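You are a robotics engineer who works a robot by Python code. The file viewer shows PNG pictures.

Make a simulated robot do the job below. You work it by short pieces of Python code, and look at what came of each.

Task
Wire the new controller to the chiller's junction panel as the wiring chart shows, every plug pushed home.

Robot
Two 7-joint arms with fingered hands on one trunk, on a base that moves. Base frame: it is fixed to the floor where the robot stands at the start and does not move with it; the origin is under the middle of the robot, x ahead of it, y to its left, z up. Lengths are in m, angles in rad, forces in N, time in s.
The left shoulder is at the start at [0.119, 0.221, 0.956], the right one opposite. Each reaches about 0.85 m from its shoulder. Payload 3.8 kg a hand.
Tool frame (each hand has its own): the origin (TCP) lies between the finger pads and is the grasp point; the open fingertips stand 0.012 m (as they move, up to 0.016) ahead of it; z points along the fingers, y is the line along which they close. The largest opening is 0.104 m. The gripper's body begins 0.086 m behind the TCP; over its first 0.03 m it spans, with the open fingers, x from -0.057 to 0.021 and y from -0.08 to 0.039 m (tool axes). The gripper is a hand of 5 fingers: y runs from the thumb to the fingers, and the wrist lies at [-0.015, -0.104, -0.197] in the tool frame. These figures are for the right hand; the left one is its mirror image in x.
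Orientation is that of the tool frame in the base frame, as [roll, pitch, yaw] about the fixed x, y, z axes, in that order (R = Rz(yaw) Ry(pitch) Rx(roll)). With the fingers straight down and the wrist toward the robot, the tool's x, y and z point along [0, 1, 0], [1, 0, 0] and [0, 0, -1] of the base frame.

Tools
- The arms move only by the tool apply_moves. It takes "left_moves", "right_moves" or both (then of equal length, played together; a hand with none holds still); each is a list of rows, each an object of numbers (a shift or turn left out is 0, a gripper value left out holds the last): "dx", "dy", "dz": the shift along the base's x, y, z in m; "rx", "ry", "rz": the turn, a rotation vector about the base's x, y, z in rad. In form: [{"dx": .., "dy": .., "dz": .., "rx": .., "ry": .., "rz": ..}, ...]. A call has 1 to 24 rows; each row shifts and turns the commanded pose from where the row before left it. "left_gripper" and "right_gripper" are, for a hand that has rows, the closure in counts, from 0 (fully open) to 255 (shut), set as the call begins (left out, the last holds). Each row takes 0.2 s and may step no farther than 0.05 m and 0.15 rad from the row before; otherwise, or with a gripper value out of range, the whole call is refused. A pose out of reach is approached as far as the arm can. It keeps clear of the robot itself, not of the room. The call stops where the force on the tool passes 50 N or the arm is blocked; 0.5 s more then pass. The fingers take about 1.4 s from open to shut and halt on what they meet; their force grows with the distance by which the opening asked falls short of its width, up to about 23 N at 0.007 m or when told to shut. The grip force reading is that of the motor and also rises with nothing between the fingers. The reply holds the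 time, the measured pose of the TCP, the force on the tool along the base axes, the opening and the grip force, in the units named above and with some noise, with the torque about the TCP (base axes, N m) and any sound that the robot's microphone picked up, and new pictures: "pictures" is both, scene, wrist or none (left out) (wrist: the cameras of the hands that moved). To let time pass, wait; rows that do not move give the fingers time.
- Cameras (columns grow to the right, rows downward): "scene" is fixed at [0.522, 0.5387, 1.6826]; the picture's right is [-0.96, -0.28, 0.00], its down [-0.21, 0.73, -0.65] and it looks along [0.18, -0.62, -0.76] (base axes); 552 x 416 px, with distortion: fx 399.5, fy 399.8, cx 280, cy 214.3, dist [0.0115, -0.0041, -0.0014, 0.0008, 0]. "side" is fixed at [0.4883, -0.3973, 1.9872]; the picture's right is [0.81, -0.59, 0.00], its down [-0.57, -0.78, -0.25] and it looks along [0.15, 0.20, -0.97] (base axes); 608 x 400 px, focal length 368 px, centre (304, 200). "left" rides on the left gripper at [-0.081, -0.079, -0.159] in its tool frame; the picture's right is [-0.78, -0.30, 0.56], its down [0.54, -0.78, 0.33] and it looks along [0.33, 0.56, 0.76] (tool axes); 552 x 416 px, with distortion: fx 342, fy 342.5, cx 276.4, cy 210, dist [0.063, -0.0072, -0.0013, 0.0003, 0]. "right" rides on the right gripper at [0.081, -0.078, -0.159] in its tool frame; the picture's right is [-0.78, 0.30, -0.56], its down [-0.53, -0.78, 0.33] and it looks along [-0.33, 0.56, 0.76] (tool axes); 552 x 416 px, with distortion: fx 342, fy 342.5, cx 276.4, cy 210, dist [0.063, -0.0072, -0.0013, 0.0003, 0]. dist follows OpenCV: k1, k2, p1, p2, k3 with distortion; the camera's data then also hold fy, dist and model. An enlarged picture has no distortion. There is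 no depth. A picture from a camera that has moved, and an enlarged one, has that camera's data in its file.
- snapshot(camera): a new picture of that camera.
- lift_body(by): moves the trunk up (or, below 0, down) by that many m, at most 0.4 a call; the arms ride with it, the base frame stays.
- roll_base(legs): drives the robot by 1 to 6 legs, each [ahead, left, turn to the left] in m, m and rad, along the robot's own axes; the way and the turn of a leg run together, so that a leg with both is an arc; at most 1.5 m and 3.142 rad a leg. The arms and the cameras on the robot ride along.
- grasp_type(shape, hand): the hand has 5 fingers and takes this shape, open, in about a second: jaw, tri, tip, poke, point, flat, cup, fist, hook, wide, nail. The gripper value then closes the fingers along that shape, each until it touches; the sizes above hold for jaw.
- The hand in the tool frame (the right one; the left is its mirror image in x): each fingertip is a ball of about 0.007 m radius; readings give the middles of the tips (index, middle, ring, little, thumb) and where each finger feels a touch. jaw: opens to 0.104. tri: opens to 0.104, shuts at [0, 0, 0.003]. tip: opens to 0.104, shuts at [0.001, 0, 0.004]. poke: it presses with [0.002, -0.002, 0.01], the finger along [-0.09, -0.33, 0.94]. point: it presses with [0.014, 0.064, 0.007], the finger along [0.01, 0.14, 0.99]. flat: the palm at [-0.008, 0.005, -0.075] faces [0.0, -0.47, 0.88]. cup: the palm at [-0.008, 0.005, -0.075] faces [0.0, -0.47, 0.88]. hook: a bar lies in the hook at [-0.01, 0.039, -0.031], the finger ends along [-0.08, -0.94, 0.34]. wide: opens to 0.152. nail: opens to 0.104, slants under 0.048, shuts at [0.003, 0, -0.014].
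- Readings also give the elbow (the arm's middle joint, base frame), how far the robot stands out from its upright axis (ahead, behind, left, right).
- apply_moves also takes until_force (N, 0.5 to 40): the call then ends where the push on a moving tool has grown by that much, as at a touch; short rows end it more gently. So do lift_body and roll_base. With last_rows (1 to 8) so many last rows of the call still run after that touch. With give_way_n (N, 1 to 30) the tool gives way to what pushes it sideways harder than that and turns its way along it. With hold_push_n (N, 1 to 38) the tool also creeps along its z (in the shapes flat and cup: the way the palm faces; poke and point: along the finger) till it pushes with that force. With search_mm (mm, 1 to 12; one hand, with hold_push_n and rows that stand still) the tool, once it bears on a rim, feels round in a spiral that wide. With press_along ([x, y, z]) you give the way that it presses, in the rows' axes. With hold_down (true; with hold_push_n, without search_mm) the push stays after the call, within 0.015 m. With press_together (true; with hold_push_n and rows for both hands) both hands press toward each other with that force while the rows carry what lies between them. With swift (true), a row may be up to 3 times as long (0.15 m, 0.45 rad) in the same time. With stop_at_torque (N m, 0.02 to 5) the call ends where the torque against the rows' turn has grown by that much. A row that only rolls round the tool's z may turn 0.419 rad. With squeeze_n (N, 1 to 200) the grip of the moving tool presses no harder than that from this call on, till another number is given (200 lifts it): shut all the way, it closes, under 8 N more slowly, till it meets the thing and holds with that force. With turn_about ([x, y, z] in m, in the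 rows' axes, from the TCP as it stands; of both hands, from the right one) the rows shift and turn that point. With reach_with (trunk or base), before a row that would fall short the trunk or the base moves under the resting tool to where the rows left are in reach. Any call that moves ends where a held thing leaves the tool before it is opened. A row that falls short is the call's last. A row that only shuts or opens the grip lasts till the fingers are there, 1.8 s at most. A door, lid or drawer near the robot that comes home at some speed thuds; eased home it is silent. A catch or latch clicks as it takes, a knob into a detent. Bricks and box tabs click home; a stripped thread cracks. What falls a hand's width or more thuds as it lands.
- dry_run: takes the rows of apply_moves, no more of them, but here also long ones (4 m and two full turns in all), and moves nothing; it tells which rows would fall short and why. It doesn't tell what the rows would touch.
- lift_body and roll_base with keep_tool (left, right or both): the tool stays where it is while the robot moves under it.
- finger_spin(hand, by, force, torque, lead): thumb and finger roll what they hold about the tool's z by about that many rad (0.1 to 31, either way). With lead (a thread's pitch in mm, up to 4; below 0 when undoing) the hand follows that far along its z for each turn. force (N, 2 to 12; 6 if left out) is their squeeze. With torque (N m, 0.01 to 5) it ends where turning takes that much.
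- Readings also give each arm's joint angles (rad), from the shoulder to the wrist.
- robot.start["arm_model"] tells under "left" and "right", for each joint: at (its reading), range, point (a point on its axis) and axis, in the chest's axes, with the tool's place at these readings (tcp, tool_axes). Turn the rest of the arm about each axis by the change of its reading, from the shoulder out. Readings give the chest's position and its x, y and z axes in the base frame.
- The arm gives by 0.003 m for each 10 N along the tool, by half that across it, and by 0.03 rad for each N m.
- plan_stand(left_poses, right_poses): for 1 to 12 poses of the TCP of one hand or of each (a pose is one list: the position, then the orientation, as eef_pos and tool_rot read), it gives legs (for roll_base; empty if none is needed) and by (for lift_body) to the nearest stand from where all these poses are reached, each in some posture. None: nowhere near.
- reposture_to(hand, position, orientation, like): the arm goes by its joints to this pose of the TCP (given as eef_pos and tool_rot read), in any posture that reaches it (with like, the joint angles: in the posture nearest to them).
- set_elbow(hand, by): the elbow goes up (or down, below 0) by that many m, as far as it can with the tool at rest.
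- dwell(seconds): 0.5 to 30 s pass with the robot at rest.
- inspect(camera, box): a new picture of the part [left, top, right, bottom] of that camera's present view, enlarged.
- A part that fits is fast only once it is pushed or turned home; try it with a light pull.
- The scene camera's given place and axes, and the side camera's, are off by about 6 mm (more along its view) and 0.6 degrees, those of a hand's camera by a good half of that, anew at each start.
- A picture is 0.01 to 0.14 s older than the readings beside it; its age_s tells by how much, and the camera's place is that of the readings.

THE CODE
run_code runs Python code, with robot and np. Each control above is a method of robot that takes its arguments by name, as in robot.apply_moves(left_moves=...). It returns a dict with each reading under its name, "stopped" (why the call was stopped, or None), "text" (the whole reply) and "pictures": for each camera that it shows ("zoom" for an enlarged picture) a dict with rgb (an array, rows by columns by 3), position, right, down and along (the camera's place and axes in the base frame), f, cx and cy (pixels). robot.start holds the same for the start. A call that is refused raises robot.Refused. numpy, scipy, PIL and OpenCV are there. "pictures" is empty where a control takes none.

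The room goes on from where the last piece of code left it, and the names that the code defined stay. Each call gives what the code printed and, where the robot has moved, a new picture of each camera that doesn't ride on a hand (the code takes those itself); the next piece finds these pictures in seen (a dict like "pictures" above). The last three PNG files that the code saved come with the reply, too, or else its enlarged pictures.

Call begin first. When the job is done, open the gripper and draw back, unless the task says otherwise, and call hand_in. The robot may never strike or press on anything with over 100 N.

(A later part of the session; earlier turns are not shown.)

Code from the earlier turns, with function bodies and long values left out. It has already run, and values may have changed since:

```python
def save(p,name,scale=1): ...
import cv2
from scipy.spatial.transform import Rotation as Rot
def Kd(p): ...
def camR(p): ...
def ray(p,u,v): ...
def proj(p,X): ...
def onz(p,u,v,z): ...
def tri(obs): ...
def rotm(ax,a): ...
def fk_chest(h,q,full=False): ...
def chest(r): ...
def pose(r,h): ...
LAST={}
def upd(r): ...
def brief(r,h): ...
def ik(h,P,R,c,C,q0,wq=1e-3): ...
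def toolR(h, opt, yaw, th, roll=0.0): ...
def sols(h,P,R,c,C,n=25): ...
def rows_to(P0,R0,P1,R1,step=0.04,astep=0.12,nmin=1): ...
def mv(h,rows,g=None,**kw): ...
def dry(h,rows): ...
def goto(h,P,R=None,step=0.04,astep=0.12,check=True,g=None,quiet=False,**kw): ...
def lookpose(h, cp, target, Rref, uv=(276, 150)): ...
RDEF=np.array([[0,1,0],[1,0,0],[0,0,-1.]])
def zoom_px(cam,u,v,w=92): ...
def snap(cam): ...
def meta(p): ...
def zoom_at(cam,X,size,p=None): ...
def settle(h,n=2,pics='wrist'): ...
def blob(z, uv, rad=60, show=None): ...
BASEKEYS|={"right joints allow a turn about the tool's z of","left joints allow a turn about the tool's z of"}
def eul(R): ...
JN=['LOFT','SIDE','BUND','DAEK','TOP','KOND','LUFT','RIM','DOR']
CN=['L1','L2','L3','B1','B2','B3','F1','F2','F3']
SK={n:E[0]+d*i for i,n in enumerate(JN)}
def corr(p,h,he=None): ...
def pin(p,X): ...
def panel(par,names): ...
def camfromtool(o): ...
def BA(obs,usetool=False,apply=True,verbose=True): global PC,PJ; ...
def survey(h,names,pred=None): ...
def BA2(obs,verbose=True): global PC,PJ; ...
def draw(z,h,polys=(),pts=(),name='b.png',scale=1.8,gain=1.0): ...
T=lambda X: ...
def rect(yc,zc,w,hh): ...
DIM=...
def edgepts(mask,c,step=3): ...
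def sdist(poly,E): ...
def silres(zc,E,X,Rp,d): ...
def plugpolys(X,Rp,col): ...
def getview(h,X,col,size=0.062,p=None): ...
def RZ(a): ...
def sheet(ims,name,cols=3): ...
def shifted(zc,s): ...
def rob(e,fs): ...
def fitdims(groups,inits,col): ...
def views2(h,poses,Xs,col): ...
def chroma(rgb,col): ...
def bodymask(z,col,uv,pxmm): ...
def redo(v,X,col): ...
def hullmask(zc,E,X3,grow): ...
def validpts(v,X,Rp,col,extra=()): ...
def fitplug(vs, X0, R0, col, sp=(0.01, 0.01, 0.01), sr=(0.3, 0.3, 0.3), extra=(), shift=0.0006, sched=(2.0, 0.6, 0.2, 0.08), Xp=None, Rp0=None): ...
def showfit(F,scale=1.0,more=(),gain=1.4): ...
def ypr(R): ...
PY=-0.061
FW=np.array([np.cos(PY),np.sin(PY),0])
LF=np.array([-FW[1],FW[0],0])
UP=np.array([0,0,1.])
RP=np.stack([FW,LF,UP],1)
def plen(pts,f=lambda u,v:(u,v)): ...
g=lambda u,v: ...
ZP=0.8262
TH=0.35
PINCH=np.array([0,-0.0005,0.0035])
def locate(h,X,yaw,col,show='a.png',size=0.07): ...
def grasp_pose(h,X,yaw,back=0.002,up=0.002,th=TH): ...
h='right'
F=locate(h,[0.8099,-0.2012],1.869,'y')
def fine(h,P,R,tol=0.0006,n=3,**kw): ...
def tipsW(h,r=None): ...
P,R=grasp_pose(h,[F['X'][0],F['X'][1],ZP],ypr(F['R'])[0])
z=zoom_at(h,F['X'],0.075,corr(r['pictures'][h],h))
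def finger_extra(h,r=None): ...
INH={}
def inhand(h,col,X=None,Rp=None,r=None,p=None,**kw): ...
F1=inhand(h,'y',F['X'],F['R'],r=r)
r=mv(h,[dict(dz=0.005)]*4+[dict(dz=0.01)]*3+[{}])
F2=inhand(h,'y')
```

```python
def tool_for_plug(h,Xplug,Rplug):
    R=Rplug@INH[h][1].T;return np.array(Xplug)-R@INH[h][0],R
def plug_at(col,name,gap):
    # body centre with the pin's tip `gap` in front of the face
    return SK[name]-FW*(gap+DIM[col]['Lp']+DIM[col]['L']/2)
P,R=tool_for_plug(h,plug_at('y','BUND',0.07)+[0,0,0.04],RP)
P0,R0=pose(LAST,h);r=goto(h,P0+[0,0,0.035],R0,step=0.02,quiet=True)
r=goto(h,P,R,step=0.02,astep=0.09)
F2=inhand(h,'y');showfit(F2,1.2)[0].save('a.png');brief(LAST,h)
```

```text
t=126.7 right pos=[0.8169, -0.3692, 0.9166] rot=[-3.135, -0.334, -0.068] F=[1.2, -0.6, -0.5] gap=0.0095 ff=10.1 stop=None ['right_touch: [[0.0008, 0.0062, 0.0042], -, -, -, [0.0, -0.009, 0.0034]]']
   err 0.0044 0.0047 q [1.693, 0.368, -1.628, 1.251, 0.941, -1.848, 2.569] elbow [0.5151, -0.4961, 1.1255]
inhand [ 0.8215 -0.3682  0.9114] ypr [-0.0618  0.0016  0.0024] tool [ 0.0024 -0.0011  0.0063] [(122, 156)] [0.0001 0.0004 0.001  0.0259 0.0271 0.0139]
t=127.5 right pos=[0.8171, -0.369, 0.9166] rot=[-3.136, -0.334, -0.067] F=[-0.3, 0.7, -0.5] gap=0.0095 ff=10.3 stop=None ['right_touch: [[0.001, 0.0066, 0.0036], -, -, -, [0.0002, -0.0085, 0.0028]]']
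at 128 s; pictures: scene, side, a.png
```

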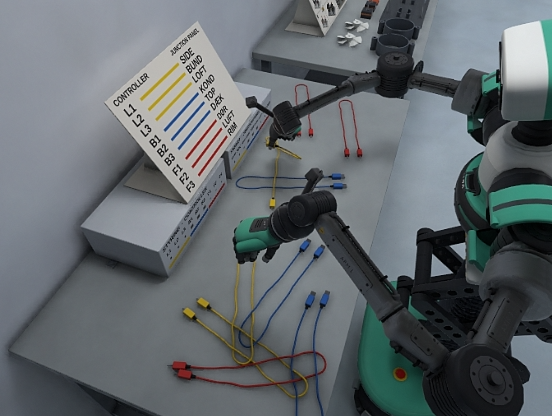

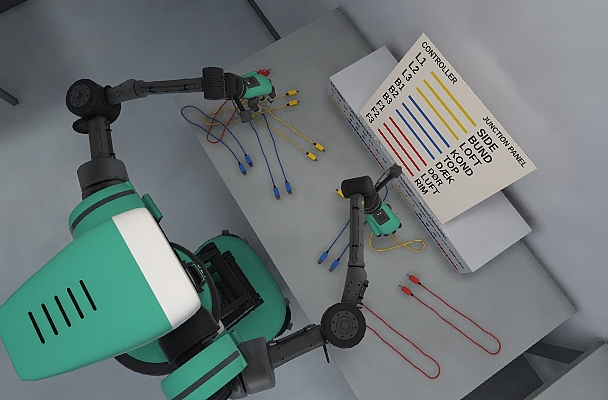

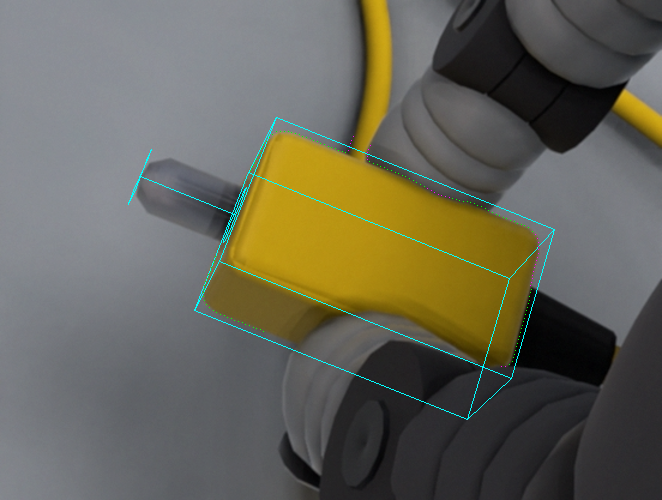

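```python
def other(h): return 'left' if h=='right' else 'right'
def obs_pose(o,name,off=(-0.25,0.27,0.085)):
    s=1 if o=='left' else -1
    cp=SK[name]+FW*off[0]+LF*off[1]*s+UP*off[2]
    Rref=RZ(PY-s*1.0)@rotm([0,1,0],-0.5)@RDEF
    return lookpose(o,cp,SK[name]-0.025*FW,Rref,uv=(276+s*85,150))
def handbox(h,P,R):
    s=1 if h=='right' else -1
    A=np.array([[s*a,b,c] for a,b,c in[(0,0.03,0.012),(0,-0.03,0.012),(-0.058,0.03,-0.035),(-0.035,0.04,-0.022),(-0.058,0.04,-0.09),(0.024,0.04,-0.09),(0.024,-0.06,-0.06),(-0.058,-0.04,-0.12),(0.105,-0.078,-0.159),(0.081,-0.105,-0.159),(0.081,-0.078,-0.13),(-0.06,-0.104,-0.197),(-0.015,-0.15,-0.197)]])
    W=P+A@R.T;return dict(minz=W[:,2].min().round(3),face=(((SK['LOFT']-W)@FW).min()).round(3))
P,R=tool_for_plug(h,plug_at('y','BUND',0.012),RP)
r=goto(h,P-0.02*FW+[0,0,0.005],R,step=0.015,quiet=True);r=goto(h,P,R,step=0.007,quiet=True,until_force=4);print(fine(h,P,R))
Po,Ro=obs_pose('left','BUND');print(Po,Ro,handbox('left',Po,Ro))
print(dry('left',rows_to(*pose(LAST,'left'),Po,Ro)))
c,C=chest(LAST);print(ik('left',Po,Ro,c,C,LAST['left_joint angles']));T,RT,pts_,ax=fk_chest('right',LAST['right_joint angles'],True);print(pts_@C.T+c)
```

```text
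[0.001  0.0008 0.0002]
[ 0.8408 -0.1845  0.8851] [[ 0.8371  0.4007  0.3724]
 [ 0.546  -0.6538 -0.5238]
 [ 0.0336  0.6418 -0.7661]] {'minz': np.float64(0.857), 'face': np.float64(0.041)}
every row is in reach
left fingertips at the last pose, as now bent (base frame): [[0.85, -0.199, 0.893], [0.829, -0.153, 0.919], [0.839, -0.138, 0.924], [0.845, -0.127, 0.929], [0.835, -0.175, 0.872]]
(array([ 1.8444,  0.4807, -2.3011,  1.2738,  1.1422,  0.4832,  0.6019]), np.float64(3.803863416071174e-05), array([0.5001, 0.1391, 1.1463]), np.float64(0.26448989415667734))
[[ 0.2309 -0.3498  1.1343]
 [ 0.2309 -0.4188  1.1343]
 [ 0.317  -0.4322  1.1252]
 [ 0.5222 -0.4342  1.1014]
 [ 0.6237 -0.3972  1.087 ]
 [ 0.8027 -0.2677  1.0571]
 [ 0.8152 -0.3014  1.0154]]
at 132 s; pictures: scene, side
```

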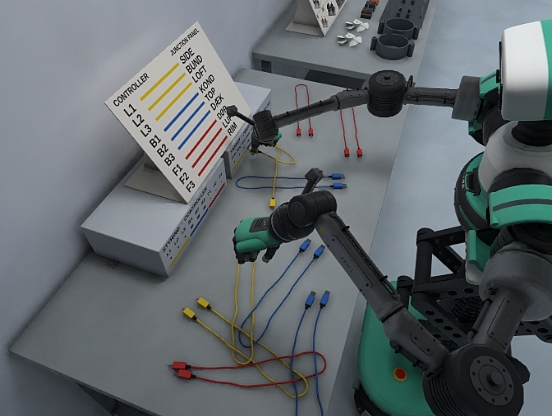

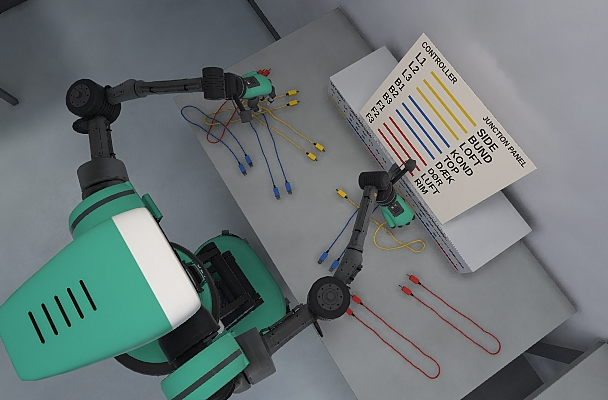

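```python
OFF=(-0.28,0.27,0.095)
Po,Ro=obs_pose('left','BUND',OFF);print(Po,handbox('left',Po,Ro))
r=goto('left',Po+[-0.03,0.05,0.04],Ro,quiet=True);r=goto('left',Po,Ro,step=0.02)
r=settle('left');po=r['pictures']['left'];save(po,'a.png',1.3)
Xc=SK['BUND']-0.022*FW
zo=zoom_at('left',Xc,0.08,corr(po,'left'));ph=snap('right');zh=zoom_at('right',Xc,0.085,corr(ph,'right'))
P,R=pose(r,h);X=P+R@INH[h][0];Rp=R@INH[h][1]
def sockpoly(n):
    k='ybr'[(CN+JN).index(n)%9//3]
    if k=='b': a=np.array([[1,1],[1,-1],[-1,-1],[-1,1],[1,1]])*[0.0065,0.0045]
    else: an=np.linspace(0,2*np.pi,25);a=np.c_[np.cos(an),np.sin(an)]*(0.00325 if k=='y' else 0.00225)
    return SK[n]+a[:,:1]*LF+a[:,1:]*UP
pl=[(a,'cyan') for a in plugpolys(X,Rp,'y')]+[(sockpoly(n),'red') for n in JN]
sheet([draw(zo,'left',pl,name=None,scale=1.3,gain=1.4),draw(zh,'right',pl,name=None,scale=1.3,gain=1.4)],'b.png')
```

```text
[ 0.8163 -0.1719  0.8944] {'minz': np.float64(0.866), 'face': np.float64(0.068)}
t=135.6 left pos=[0.8156, -0.1759, 0.8919] rot=[2.454, -0.05, 0.635] F=[-0.1, 0.5, -0.4] gap=0.0169 ff=0.1 stop=None ['right_touch: [[0.0013, 0.0067, 0.0045], -, -, -, [-0.0003, -0.0097, 0.0033]]']
   err 0.0048 0.0059 q [1.15, 0.698, -1.21, 1.477, 2.021, -0.269, -0.958] elbow [0.4404, 0.1891, 1.0135]
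at 136 s; pictures: scene, side, a.png, b.png
```

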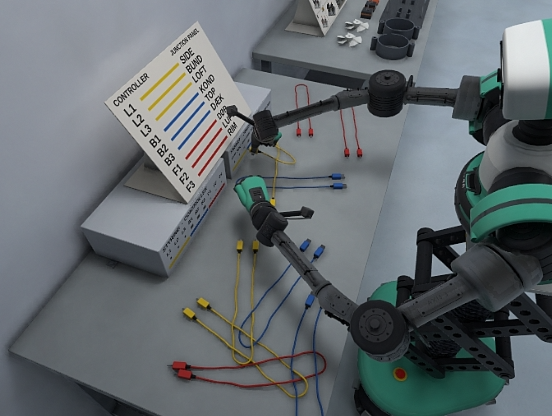

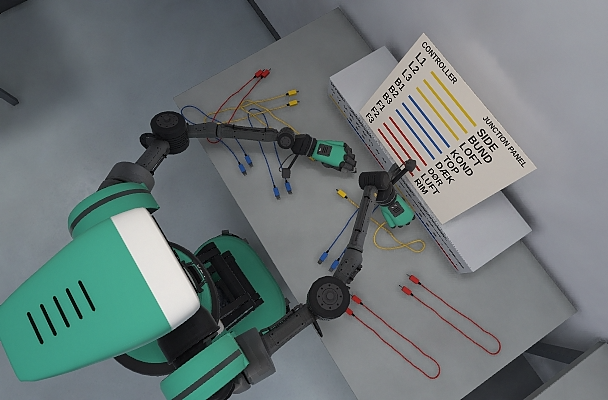

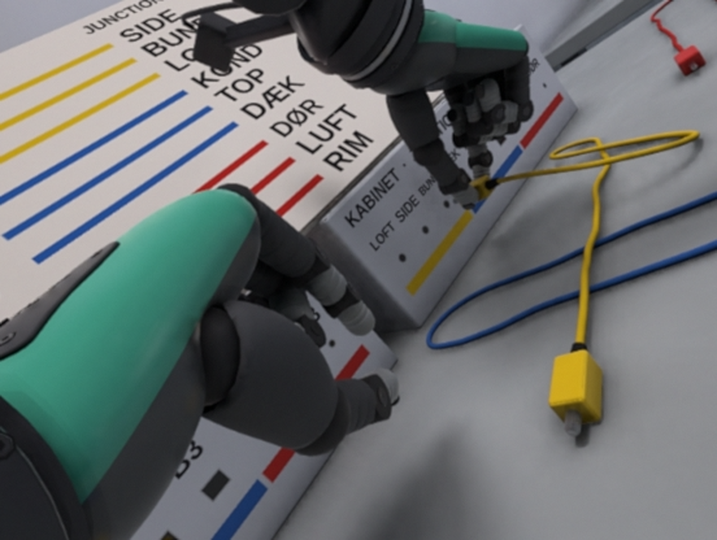

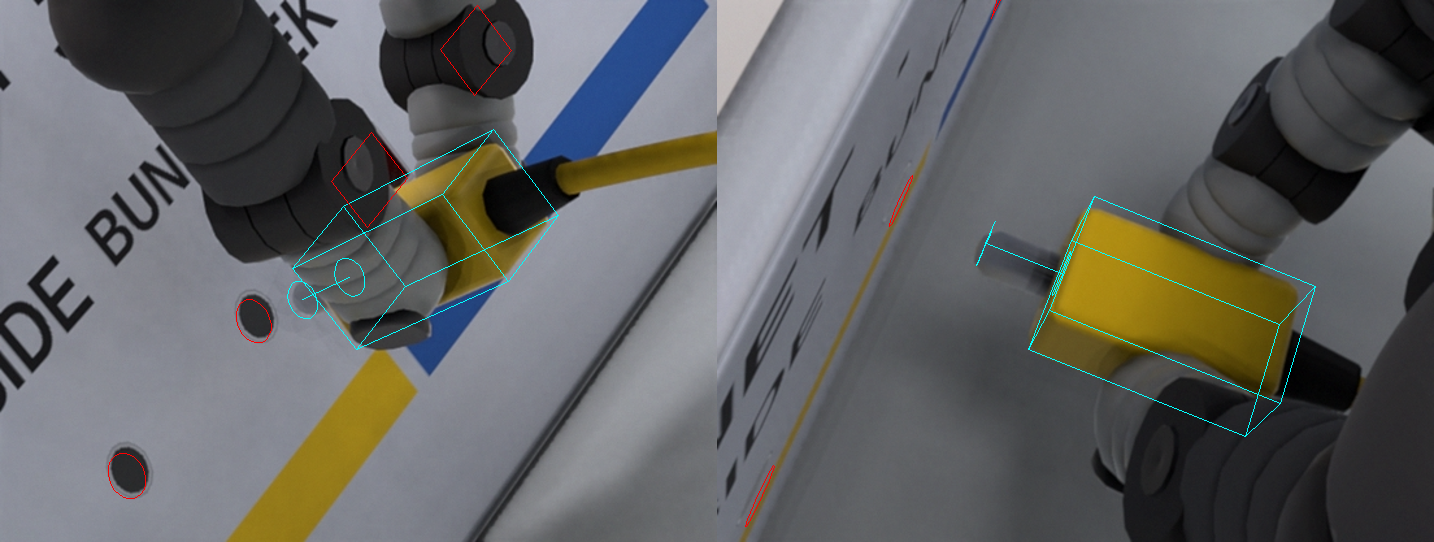

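```python
def sockref(h,p,names,z=None):
    # camera shift that puts the seen sockets on their model places
    A=np.eye(3)/0.001**2*0.05**2*1e-6*1e6*1e-6;rowsA=[];rowsb=[];info=[]
    pc=corr(p,h)
    for n in names:
        zz=z
        if zz is None or not all(30<q<m-30 for q,m in zip(proj(corr(zz,h),SK[n])[0],(552,416))):
            q=proj(pc,SK[n])[0]
            if not(10<q[0]<542 and 10<q[1]<406): continue
            zz=zoom_px(h,q[0],q[1],92)
        zc=corr(zz,h);u=proj(zc,SK[n])[0];b=blob2(zz,zc,n)
        if b is None: continue
        o,w=ray(zc,*b[0]);M=np.eye(3)-np.outer(w,w);rowsA.append(M);rowsb.append(M@(SK[n]-o));info.append((n,(rowsb[-1]*1000).round(1).tolist(),round(b[1],2)))
    if not rowsA: return None,info
    s=np.linalg.solve(sum(rowsA)+0.02*np.eye(3),sum(rowsb));return s,info
def blob2(z,zc,n,rad=45):
    # template match of the socket's outline: dark inside, light ring
    g=np.asarray(z['rgb']).astype('float32').mean(2);c=proj(zc,SK[n])[0];P_=sockpoly(n)
    Q=SK[n]+(P_-SK[n])*(1+0.0022/np.linalg.norm(P_-SK[n],axis=1).min())
    a=proj(zc,P_)-c;b=proj(zc,Q)-c;m=int(np.abs(b).max())+3;ss=4
    def ras(pl):
        im=np.zeros(((2*m+1)*ss,)*2,'uint8');cv2.fillPoly(im,[np.round(((pl+m+0.5)*ss-0.5)*16).astype('int32')],255,shift=4);return cv2.resize(im.astype('float32')/255,(2*m+1,)*2,interpolation=cv2.INTER_AREA)
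    I,O=ras(a),ras(b);Tm=O*(I-(I*O).sum()/O.sum())
    f=lambda im,k:cv2.filter2D(im,-1,k,borderType=cv2.BORDER_REPLICATE)
    num=-f(g,Tm);mean=f(g,O)/O.sum();var=f(g*g,O)-O.sum()*mean**2
    ncc=num/np.sqrt(np.maximum(var,1e-3)*(Tm**2).sum());u,v=np.round(c).astype(int);H,W=g.shape
    y0,y1,x0,x1=max(v-rad,1),min(v+rad,H-1),max(u-rad,1),min(u+rad,W-1)
    if y1<=y0 or x1<=x0: return None
    s=ncc[y0:y1,x0:x1];j,i=np.unravel_index(s.argmax(),s.shape);j+=y0;i+=x0
    if ncc[j,i]<0.8: return None
    sub=lambda a,b,c:0.5*(a-c)/(a-2*b+c)
    return np.array([i+sub(*ncc[j,i-1:i+2]),j+sub(*ncc[j-1:j+2,i])]),float(ncc[j,i])
def nbrs(name):
    L=CN if name in CN else JN;i=L.index(name);return [L[k] for k in(i,i-1,i+1) if 0<=k<9 and L[k] not in DONE]
DONE={}
def measure(h,col,name,show='a.png',useobs=True,sp=(0.003,0.002,0.002),sr=(0.06,0.12,0.08)):
    o=other(h);r=mv(h,[{},{}],pictures='wrist');ph=r['pictures'][h];P,R=pose(r,h);X=P+R@INH[h][0];Rp=R@INH[h][1]
    vs=[];ex=[];sh={}
    for cam in([o,h] if useobs else [h]):
        p=ph if cam==h else snap(cam)
        v=getview(cam,X+0.004*Rp[:,0],col,size=0.062,p=p);s,info=sockref(cam,p,nbrs(name));print(' ',cam,'shift',None if s is None else (s*1000).round(2),info)
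        sh[cam]=s
        if s is not None: v['zc']=shifted(v['zc'],s)
        vs.append(v);fe=finger_extra(h,r)
        ex.append([fe[1],(fe[0][0][:6],0.0075)] if cam==h else [fe[1]])
    F=fitplug(vs,X,Rp,col,sp=sp,sr=sr,extra=ex,shift=0.00025 if all(s is not None for s in sh.values()) else 0.0008)
    F['P'],F['Rt']=P,R;F['shs']=sh
    INH[h]=(R.T@(F['X']-P),R.T@F['R'])
    tip=F['X']+F['R'][:,0]*(DIM[col]['L']/2+DIM[col]['Lp']);F['tip']=RP.T@(tip-SK[name]);F['ang']=ypr(RP.T@F['R'])
    print('  tip (fwd,left,up) mm',(F['tip']*1000).round(2),'yaw,pitch,roll deg',np.degrees(F['ang']).round(1),F['inl'],'inh',(INH[h][0]*1000).round(1),'sd',(F['sd'][:3]*1000).round(2),np.degrees(F['sd'][3:6]).round(1))
    if show: sheet(showfit(F,1.15,more=[(sockpoly(n),'red') for n in nbrs(name)]),show)
    return F
def rel(h,d,rv=(0,0,0),n=1,still=1,**kw):
    d=np.array(d,float)/n;rv=np.array(rv,float)/n
    return mv(h,[dict(dx=d[0],dy=d[1],dz=d[2],rx=rv[0],ry=rv[1],rz=rv[2])]*n+[{}]*still,**kw)
r=rel(h,-0.035*FW,n=4)
F=measure(h,'y','BUND')
```

```text
left shift [ 0.19  0.83 -0.25] [('BUND', [0.5, 0.6, -0.3], 0.98), ('SIDE', [0.5, 0.6, -0.4], 0.98), ('DAEK', [0.4, 0.4, -0.3], 0.99)]
  right shift [ 0.28  0.51 -0.78] [('BUND', [0.2, 0.7, -0.3], 0.98), ('SIDE', [0.2, 0.6, -0.1], 0.98), ('DAEK', [0.1, 0.8, -0.4], 1.0)]
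  tip (fwd,left,up) mm [-45.47   0.54  -0.31] yaw,pitch,roll deg [1.1 1.3 3. ] [(34, 47), (99, 121)] inh [ 3.2 -1.8  6. ] sd [0.21 0.26 0.19] [0.9 1.1 0.7]
at 138 s; pictures: scene, side, a.png
```

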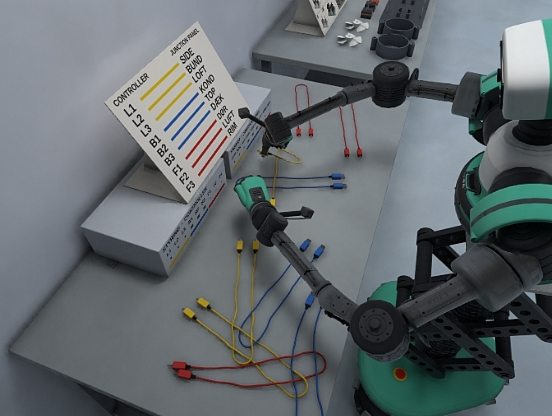

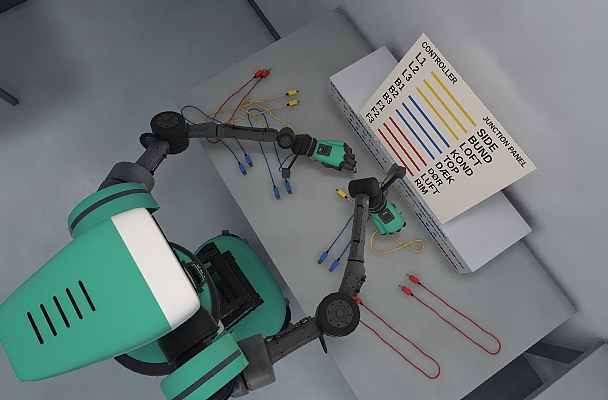

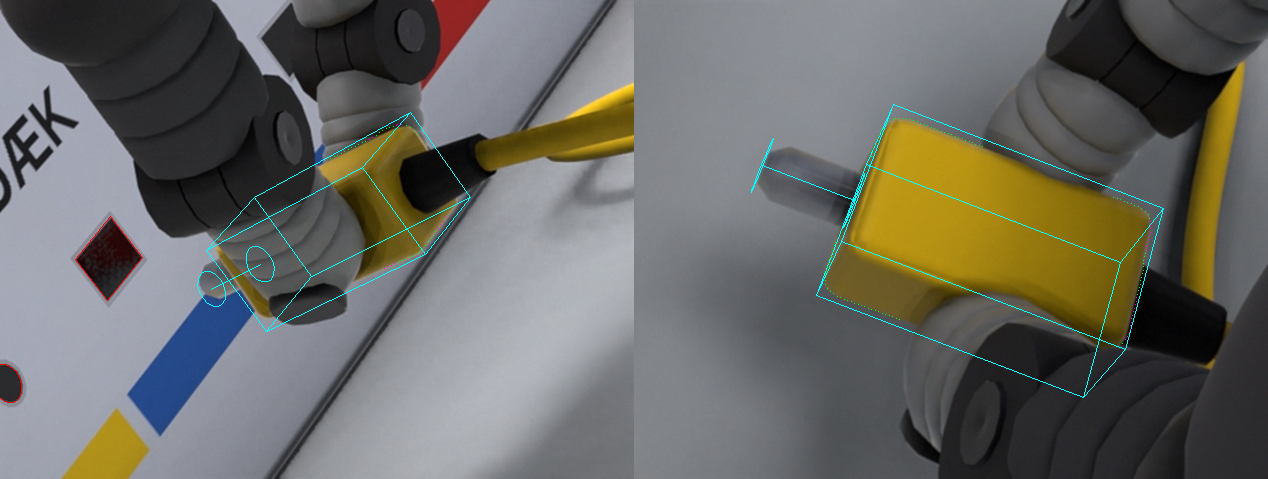

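```python
def tipnow(h,col,name):
    P,R=pose(LAST,h);X=P+R@INH[h][0];Rp=R@INH[h][1]
    return RP.T@(X+Rp[:,0]*(DIM[col]['L']/2+DIM[col]['Lp'])-SK[name])*1000,np.degrees(ypr(RP.T@Rp))
def frc(h): return RP.T@np.array(LAST[h+'_contact_force'])
def extra_lines(r): return [l for l in r['text'].split('\n') if l.split(':')[0] not in BASEKEYS and 'touch:' not in l]
r=rel(h,RP@np.array([0.041,-0.0005,0.0]),n=6,still=2,until_force=5);print(tipnow(h,'y','BUND'),frc(h),extra_lines(r))
F=measure(h,'y','BUND')
```

```text
(array([-4.7512,  1.527 , -0.5078]), array([1.051 , 1.2829, 3.0122])) [0.1691 0.5113 0.9   ] []
  left shift [ 0.39  0.71 -0.36] [('BUND', [0.5, 0.6, -0.4], 0.91), ('SIDE', [0.5, 0.7, -0.4], 0.98)]
  right shift None []
  tip (fwd,left,up) mm [-3.94  1.24 -0.8 ] yaw,pitch,roll deg [1.4 0.2 3.3] [(32, 40), (109, 122)] inh [ 3.8 -1.4  7. ] sd [0.54 0.63 0.23] [1.1 1.1 0.8]
at 141 s; pictures: scene, side, a.png
```

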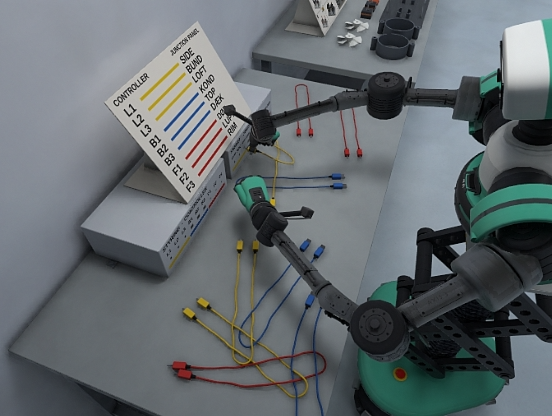

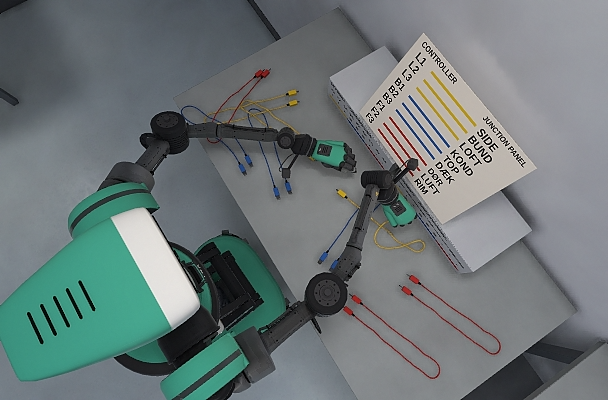

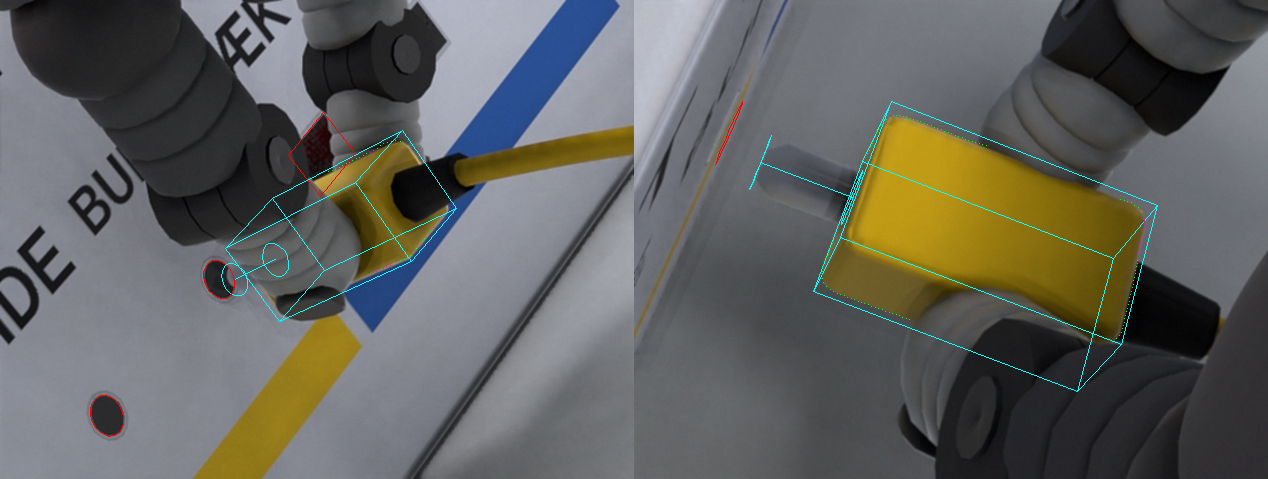

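```python
r=rel(h,RP@np.array([0.001,-0.0013,0.0004]),still=2);print(tipnow(h,'y','BUND'),frc(h))
for i in range(5):
    r=rel(h,0.002*FW,n=2,still=2,until_force=5);print(tipnow(h,'y','BUND')[0],frc(h),r[h+'_finger_gap'],r[h+'_finger_force'],extra_lines(r))
    if r['stopped'] or frc(h)[0]<-4: break
F=measure(h,'y','BUND')
```

```text
(array([-2.653 , -0.1797, -0.9016]), array([1.3743, 0.2063, 3.2916])) [-0.5296  0.4686  0.1   ]
[-1.2495 -0.1942  0.3984] [-0.5623 -0.6355  0.    ] 0.0098 10.2 []
[ 1.5452 -0.0235 -0.0016] [ 0.0427 -0.6987 -1.2   ] 0.0099 9.8 []
[ 2.5617 -0.262   0.0984] [-1.7989 -1.7129 -0.7   ] 0.0092 13.2 []
[ 3.5848 -0.7001  0.369 ] [-3.5872 -0.3193  0.7   ] 0.0082 23.1 []
[ 6.7606 -0.2056  0.269 ] [-5.3145  0.0762  0.1   ] 0.0074 22.5 []
  left shift [-0.01  0.06 -0.2 ] [('SIDE', [-0.0, 0.1, -0.2], 0.98)]
  right shift None []
  tip (fwd,left,up) mm [ 4.42 -0.88 -0.61] yaw,pitch,roll deg [2.  3.1 3.6] [(34, 36), (102, 115)] inh [ 1.7 -0.3  6. ] sd [0.64 0.68 0.22] [0.9 1.1 0.7]
at 147 s; pictures: scene, side, a.png
```

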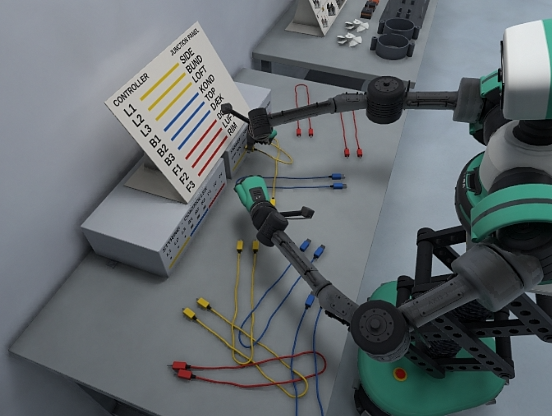

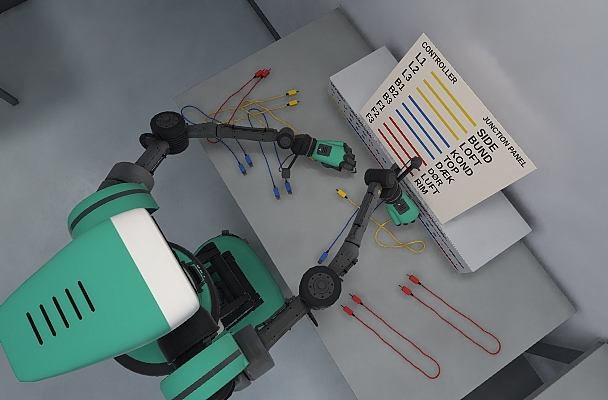

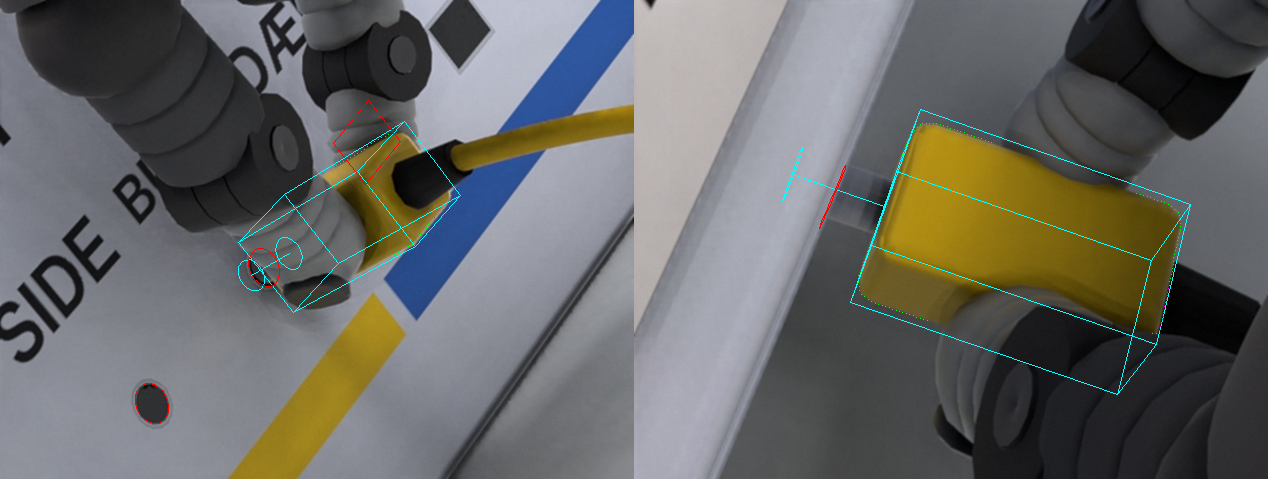

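```python
for i in range(8):
    r=rel(h,0.0015*FW,n=2,still=2,until_force=8);print(tipnow(h,'y','BUND')[0],frc(h),r[h+'_torque'],r[h+'_finger_gap'],r[h+'_finger_force'],extra_lines(r))
    if r['stopped'] or frc(h)[0]<-13: break
F=measure(h,'y','BUND')
```

```text
[ 4.9514 -1.3494 -0.4075] [-6.8323 -1.319  -0.3   ] [-0.01, 0.07, -0.02] 0.0071 22.7 []
[ 4.6119 -0.5878  0.3195] [-9.413 -0.074  1.4  ] [-0.01, 0.0, -0.04] 0.0072 23.2 []
[ 7.0442  0.2373 -0.2649] [-11.8596  -1.0249  -0.1   ] [-0.01, 0.06, -0.03] 0.0076 23.1 []
[ 9.822  -0.8091  1.1666] [-9.352  -1.0721  0.3   ] [-0.03, 0.05, 0.0] 0.0075 23.3 ['heard: snap']
[ 9.5937 -0.576   0.1125] [-10.786   -0.5586   0.7   ] [0.0, 0.07, -0.03] 0.0075 23.3 []
[10.0928 -0.6602 -0.0157] [-13.049    0.4053  -0.3   ] [-0.01, 0.04, -0.03] 0.0075 23.3 []
  left shift [-0.29 -0.14 -0.46] [('SIDE', [-0.3, -0.1, -0.5], 0.98)]
  right shift None []
  tip (fwd,left,up) mm [ 5.13 -0.38 -0.84] yaw,pitch,roll deg [0.2 4.3 4.9] [(33, 57), (41, 90)] inh [-3.1 -1.4  4.8] sd [0.78 0.89 0.2 ] [1.1 1.2 1. ]
at 154 s; pictures: scene, side, a.png
```

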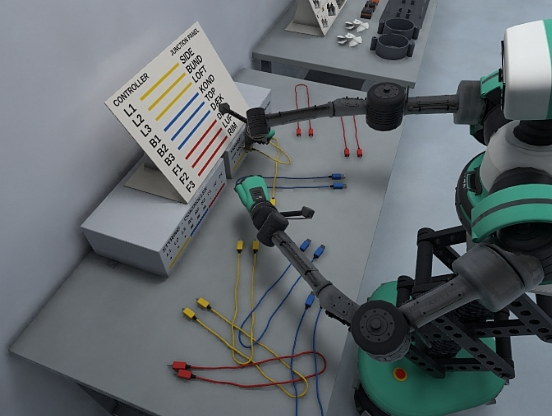

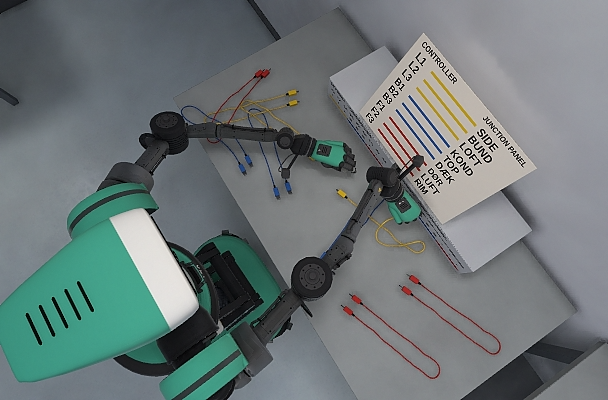

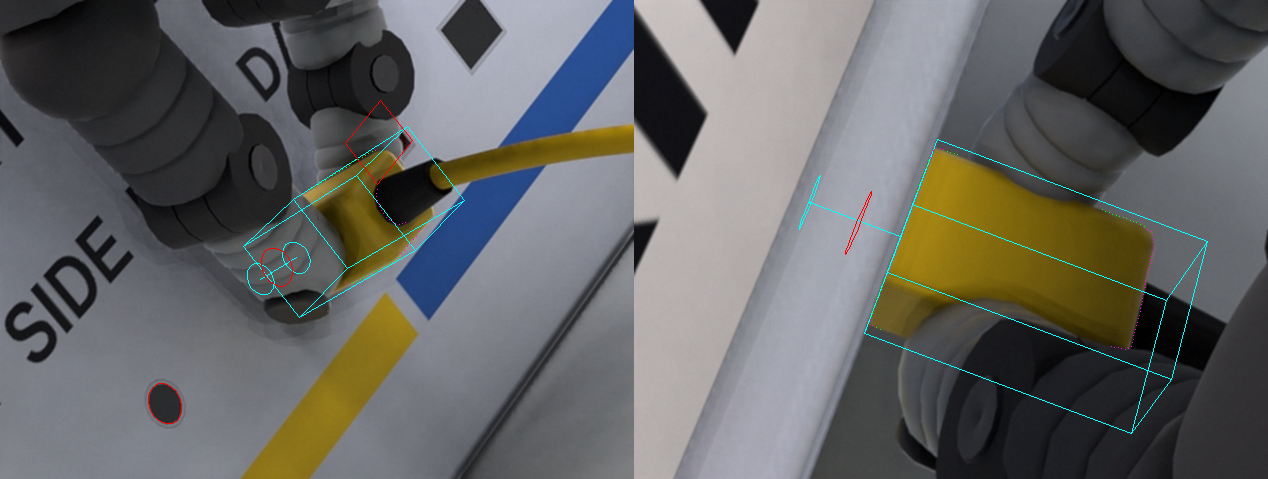

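```python
def unload(h,target=1.5,n=8):
    for i in range(n):
        f=frc(h)[0]
        if f>target-0.5: break
        r=rel(h,-FW*min(0.002,max(0.0007,(target-f)*0.00025)),still=2);print('   unload',frc(h).round(1),extra_lines(r))
unload(h)
r=mv(h,[{}],g=202);brief(r,h)
r=rel(h,[0,0,0.012],n=3,still=0,until_force=5);r=rel(h,UP*0.018-0.04*FW,n=3,still=1);brief(r,h)
def seat(name,col,cams,show='a.png'):
    X=plug_at(col,name,-DIM[col]['Lp']);vs=[]
    for cam in cams:
        p=snap(cam);v=getview(cam,X,col,size=0.062,p=p);s,info=sockref(cam,p,[n for n in nbrs(name) if n!=name])
        if s is not None: v['zc']=shifted(v['zc'],s)
        vs.append(v)
    F=fitplug(vs,X,RP,col,sp=(0.005,0.0007,0.0007),sr=(0.2,0.05,0.05),shift=0.0005)
    d=RP.T@(F['X']-X);print('seat',name,'off (fwd,left,up) mm',(d*1000).round(2),'ang',np.degrees(ypr(RP.T@F['R'])).round(1),F['inl'])
    if show: sheet([draw(v['z'],v['h'],name=None,scale=1.0,gain=1.4) for v in F['vs']],show)
    return F
DONE['BUND']='Y3'
F=seat('BUND','y',['left','right'])
```

```text
unload [-8.9 -0.7 -1.3] []
   unload [-3.5  0.5 -1. ] []
   unload [-2.4  0.3 -1.7] []
   unload [ 0.2 -0.3  0. ] []
   unload [ 1.8  0.1 -2.3] []
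t=160.2 right pos=[0.8943, -0.3799, 0.8775] rot=[-3.137, -0.336, -0.062] F=[-0.3, 0.2, 0.1] gap=0.0202 ff=0.0 stop=None 
t=162.6 right pos=[0.8547, -0.3758, 0.9079] rot=[-3.137, -0.336, -0.062] F=[-0.4, 0.9, 0.7] gap=0.0198 ff=0.0 stop=None 
seat BUND off (fwd,left,up) mm [0.32 0.23 0.76] ang [-1.5  3.2  2.5] [(83, 101), (211, 218)]
at 163 s; pictures: scene, side, a.png
```

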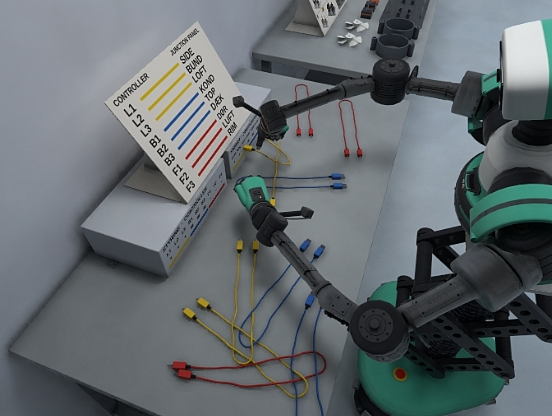

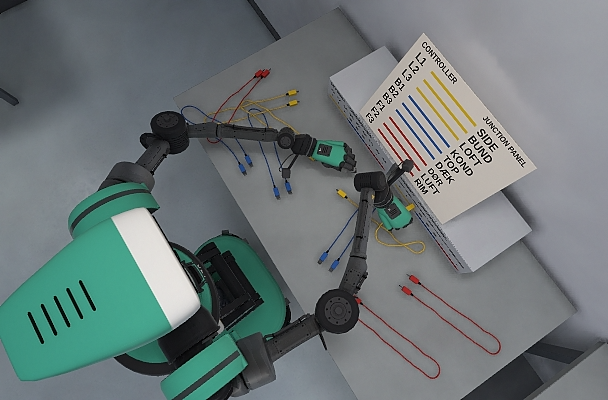

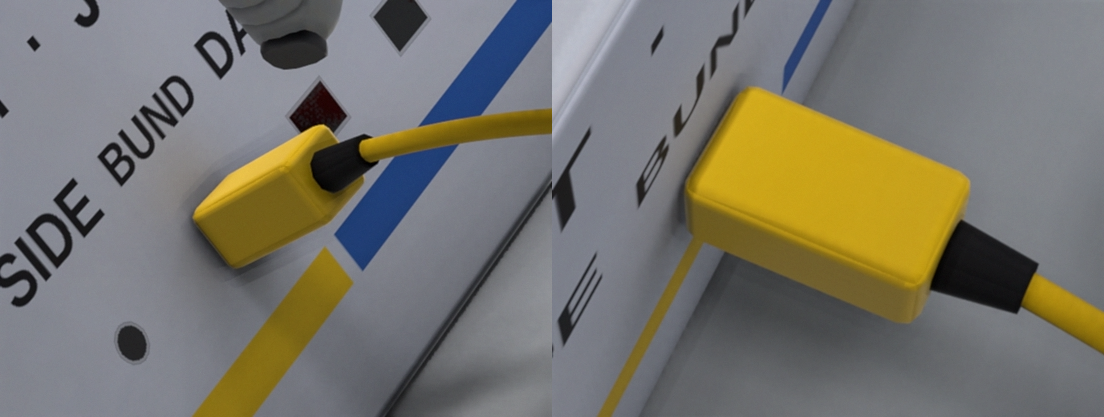

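```python
def home(h,z=1.03):
    s=1 if h=='left' else -1;P0,R0=pose(LAST,h);by=LAST['robot x, y, heading'][1]
    P1=P0.copy();P1[2]=max(P0[2],0.94);P1[0]=min(P0[0],0.80)
    if np.linalg.norm(P1-P0)>0.005: goto(h,P1,R0,quiet=True)
    return goto(h,[0.68,by+s*0.27,z],RZ(PY)@rotm([0,1,0],-0.1)@RDEF,quiet=True)
r=home('left');r=home('right')
r=upd(robot.roll_base(legs=[[0.045,0.06,-0.06]]));print(r['robot x, y, heading'],r['stopped'])
P,R=lookpose('left',np.array([0.62,0.06,1.16]),[0.69,0.2,0.82],RZ(0.3)@RDEF,uv=(380,170));print(P,R)
r=goto('left',P,R);r=settle('left');p=r['pictures']['left'];save(p,'a.png',1.5)
z=zoom_at('left',[0.66,0.22,0.82],0.30,corr(p,'left'));draw(z,None,name='b.png',scale=2,gain=1.3)
```

```text
[0.224, -0.1392, -0.062] None
[0.6072 0.1862 1.0108] [[-0.4014  0.8644 -0.3028]
 [ 0.8831  0.4529  0.1222]
 [ 0.2428 -0.2183 -0.9452]]
t=173.8 left pos=[0.6047, 0.1846, 1.0114] rot=[-2.918, -0.245, 1.992] F=[-0.1, 0.1, 0.1] gap=0.0169 ff=0.0 stop=None 
   err 0.003 0.007 q [1.672, 1.506, -1.201, 2.354, 1.302, -1.899, 1.164] elbow [0.353, 0.3664, 1.1434]
at 174 s; pictures: scene, side, a.png, b.png
```

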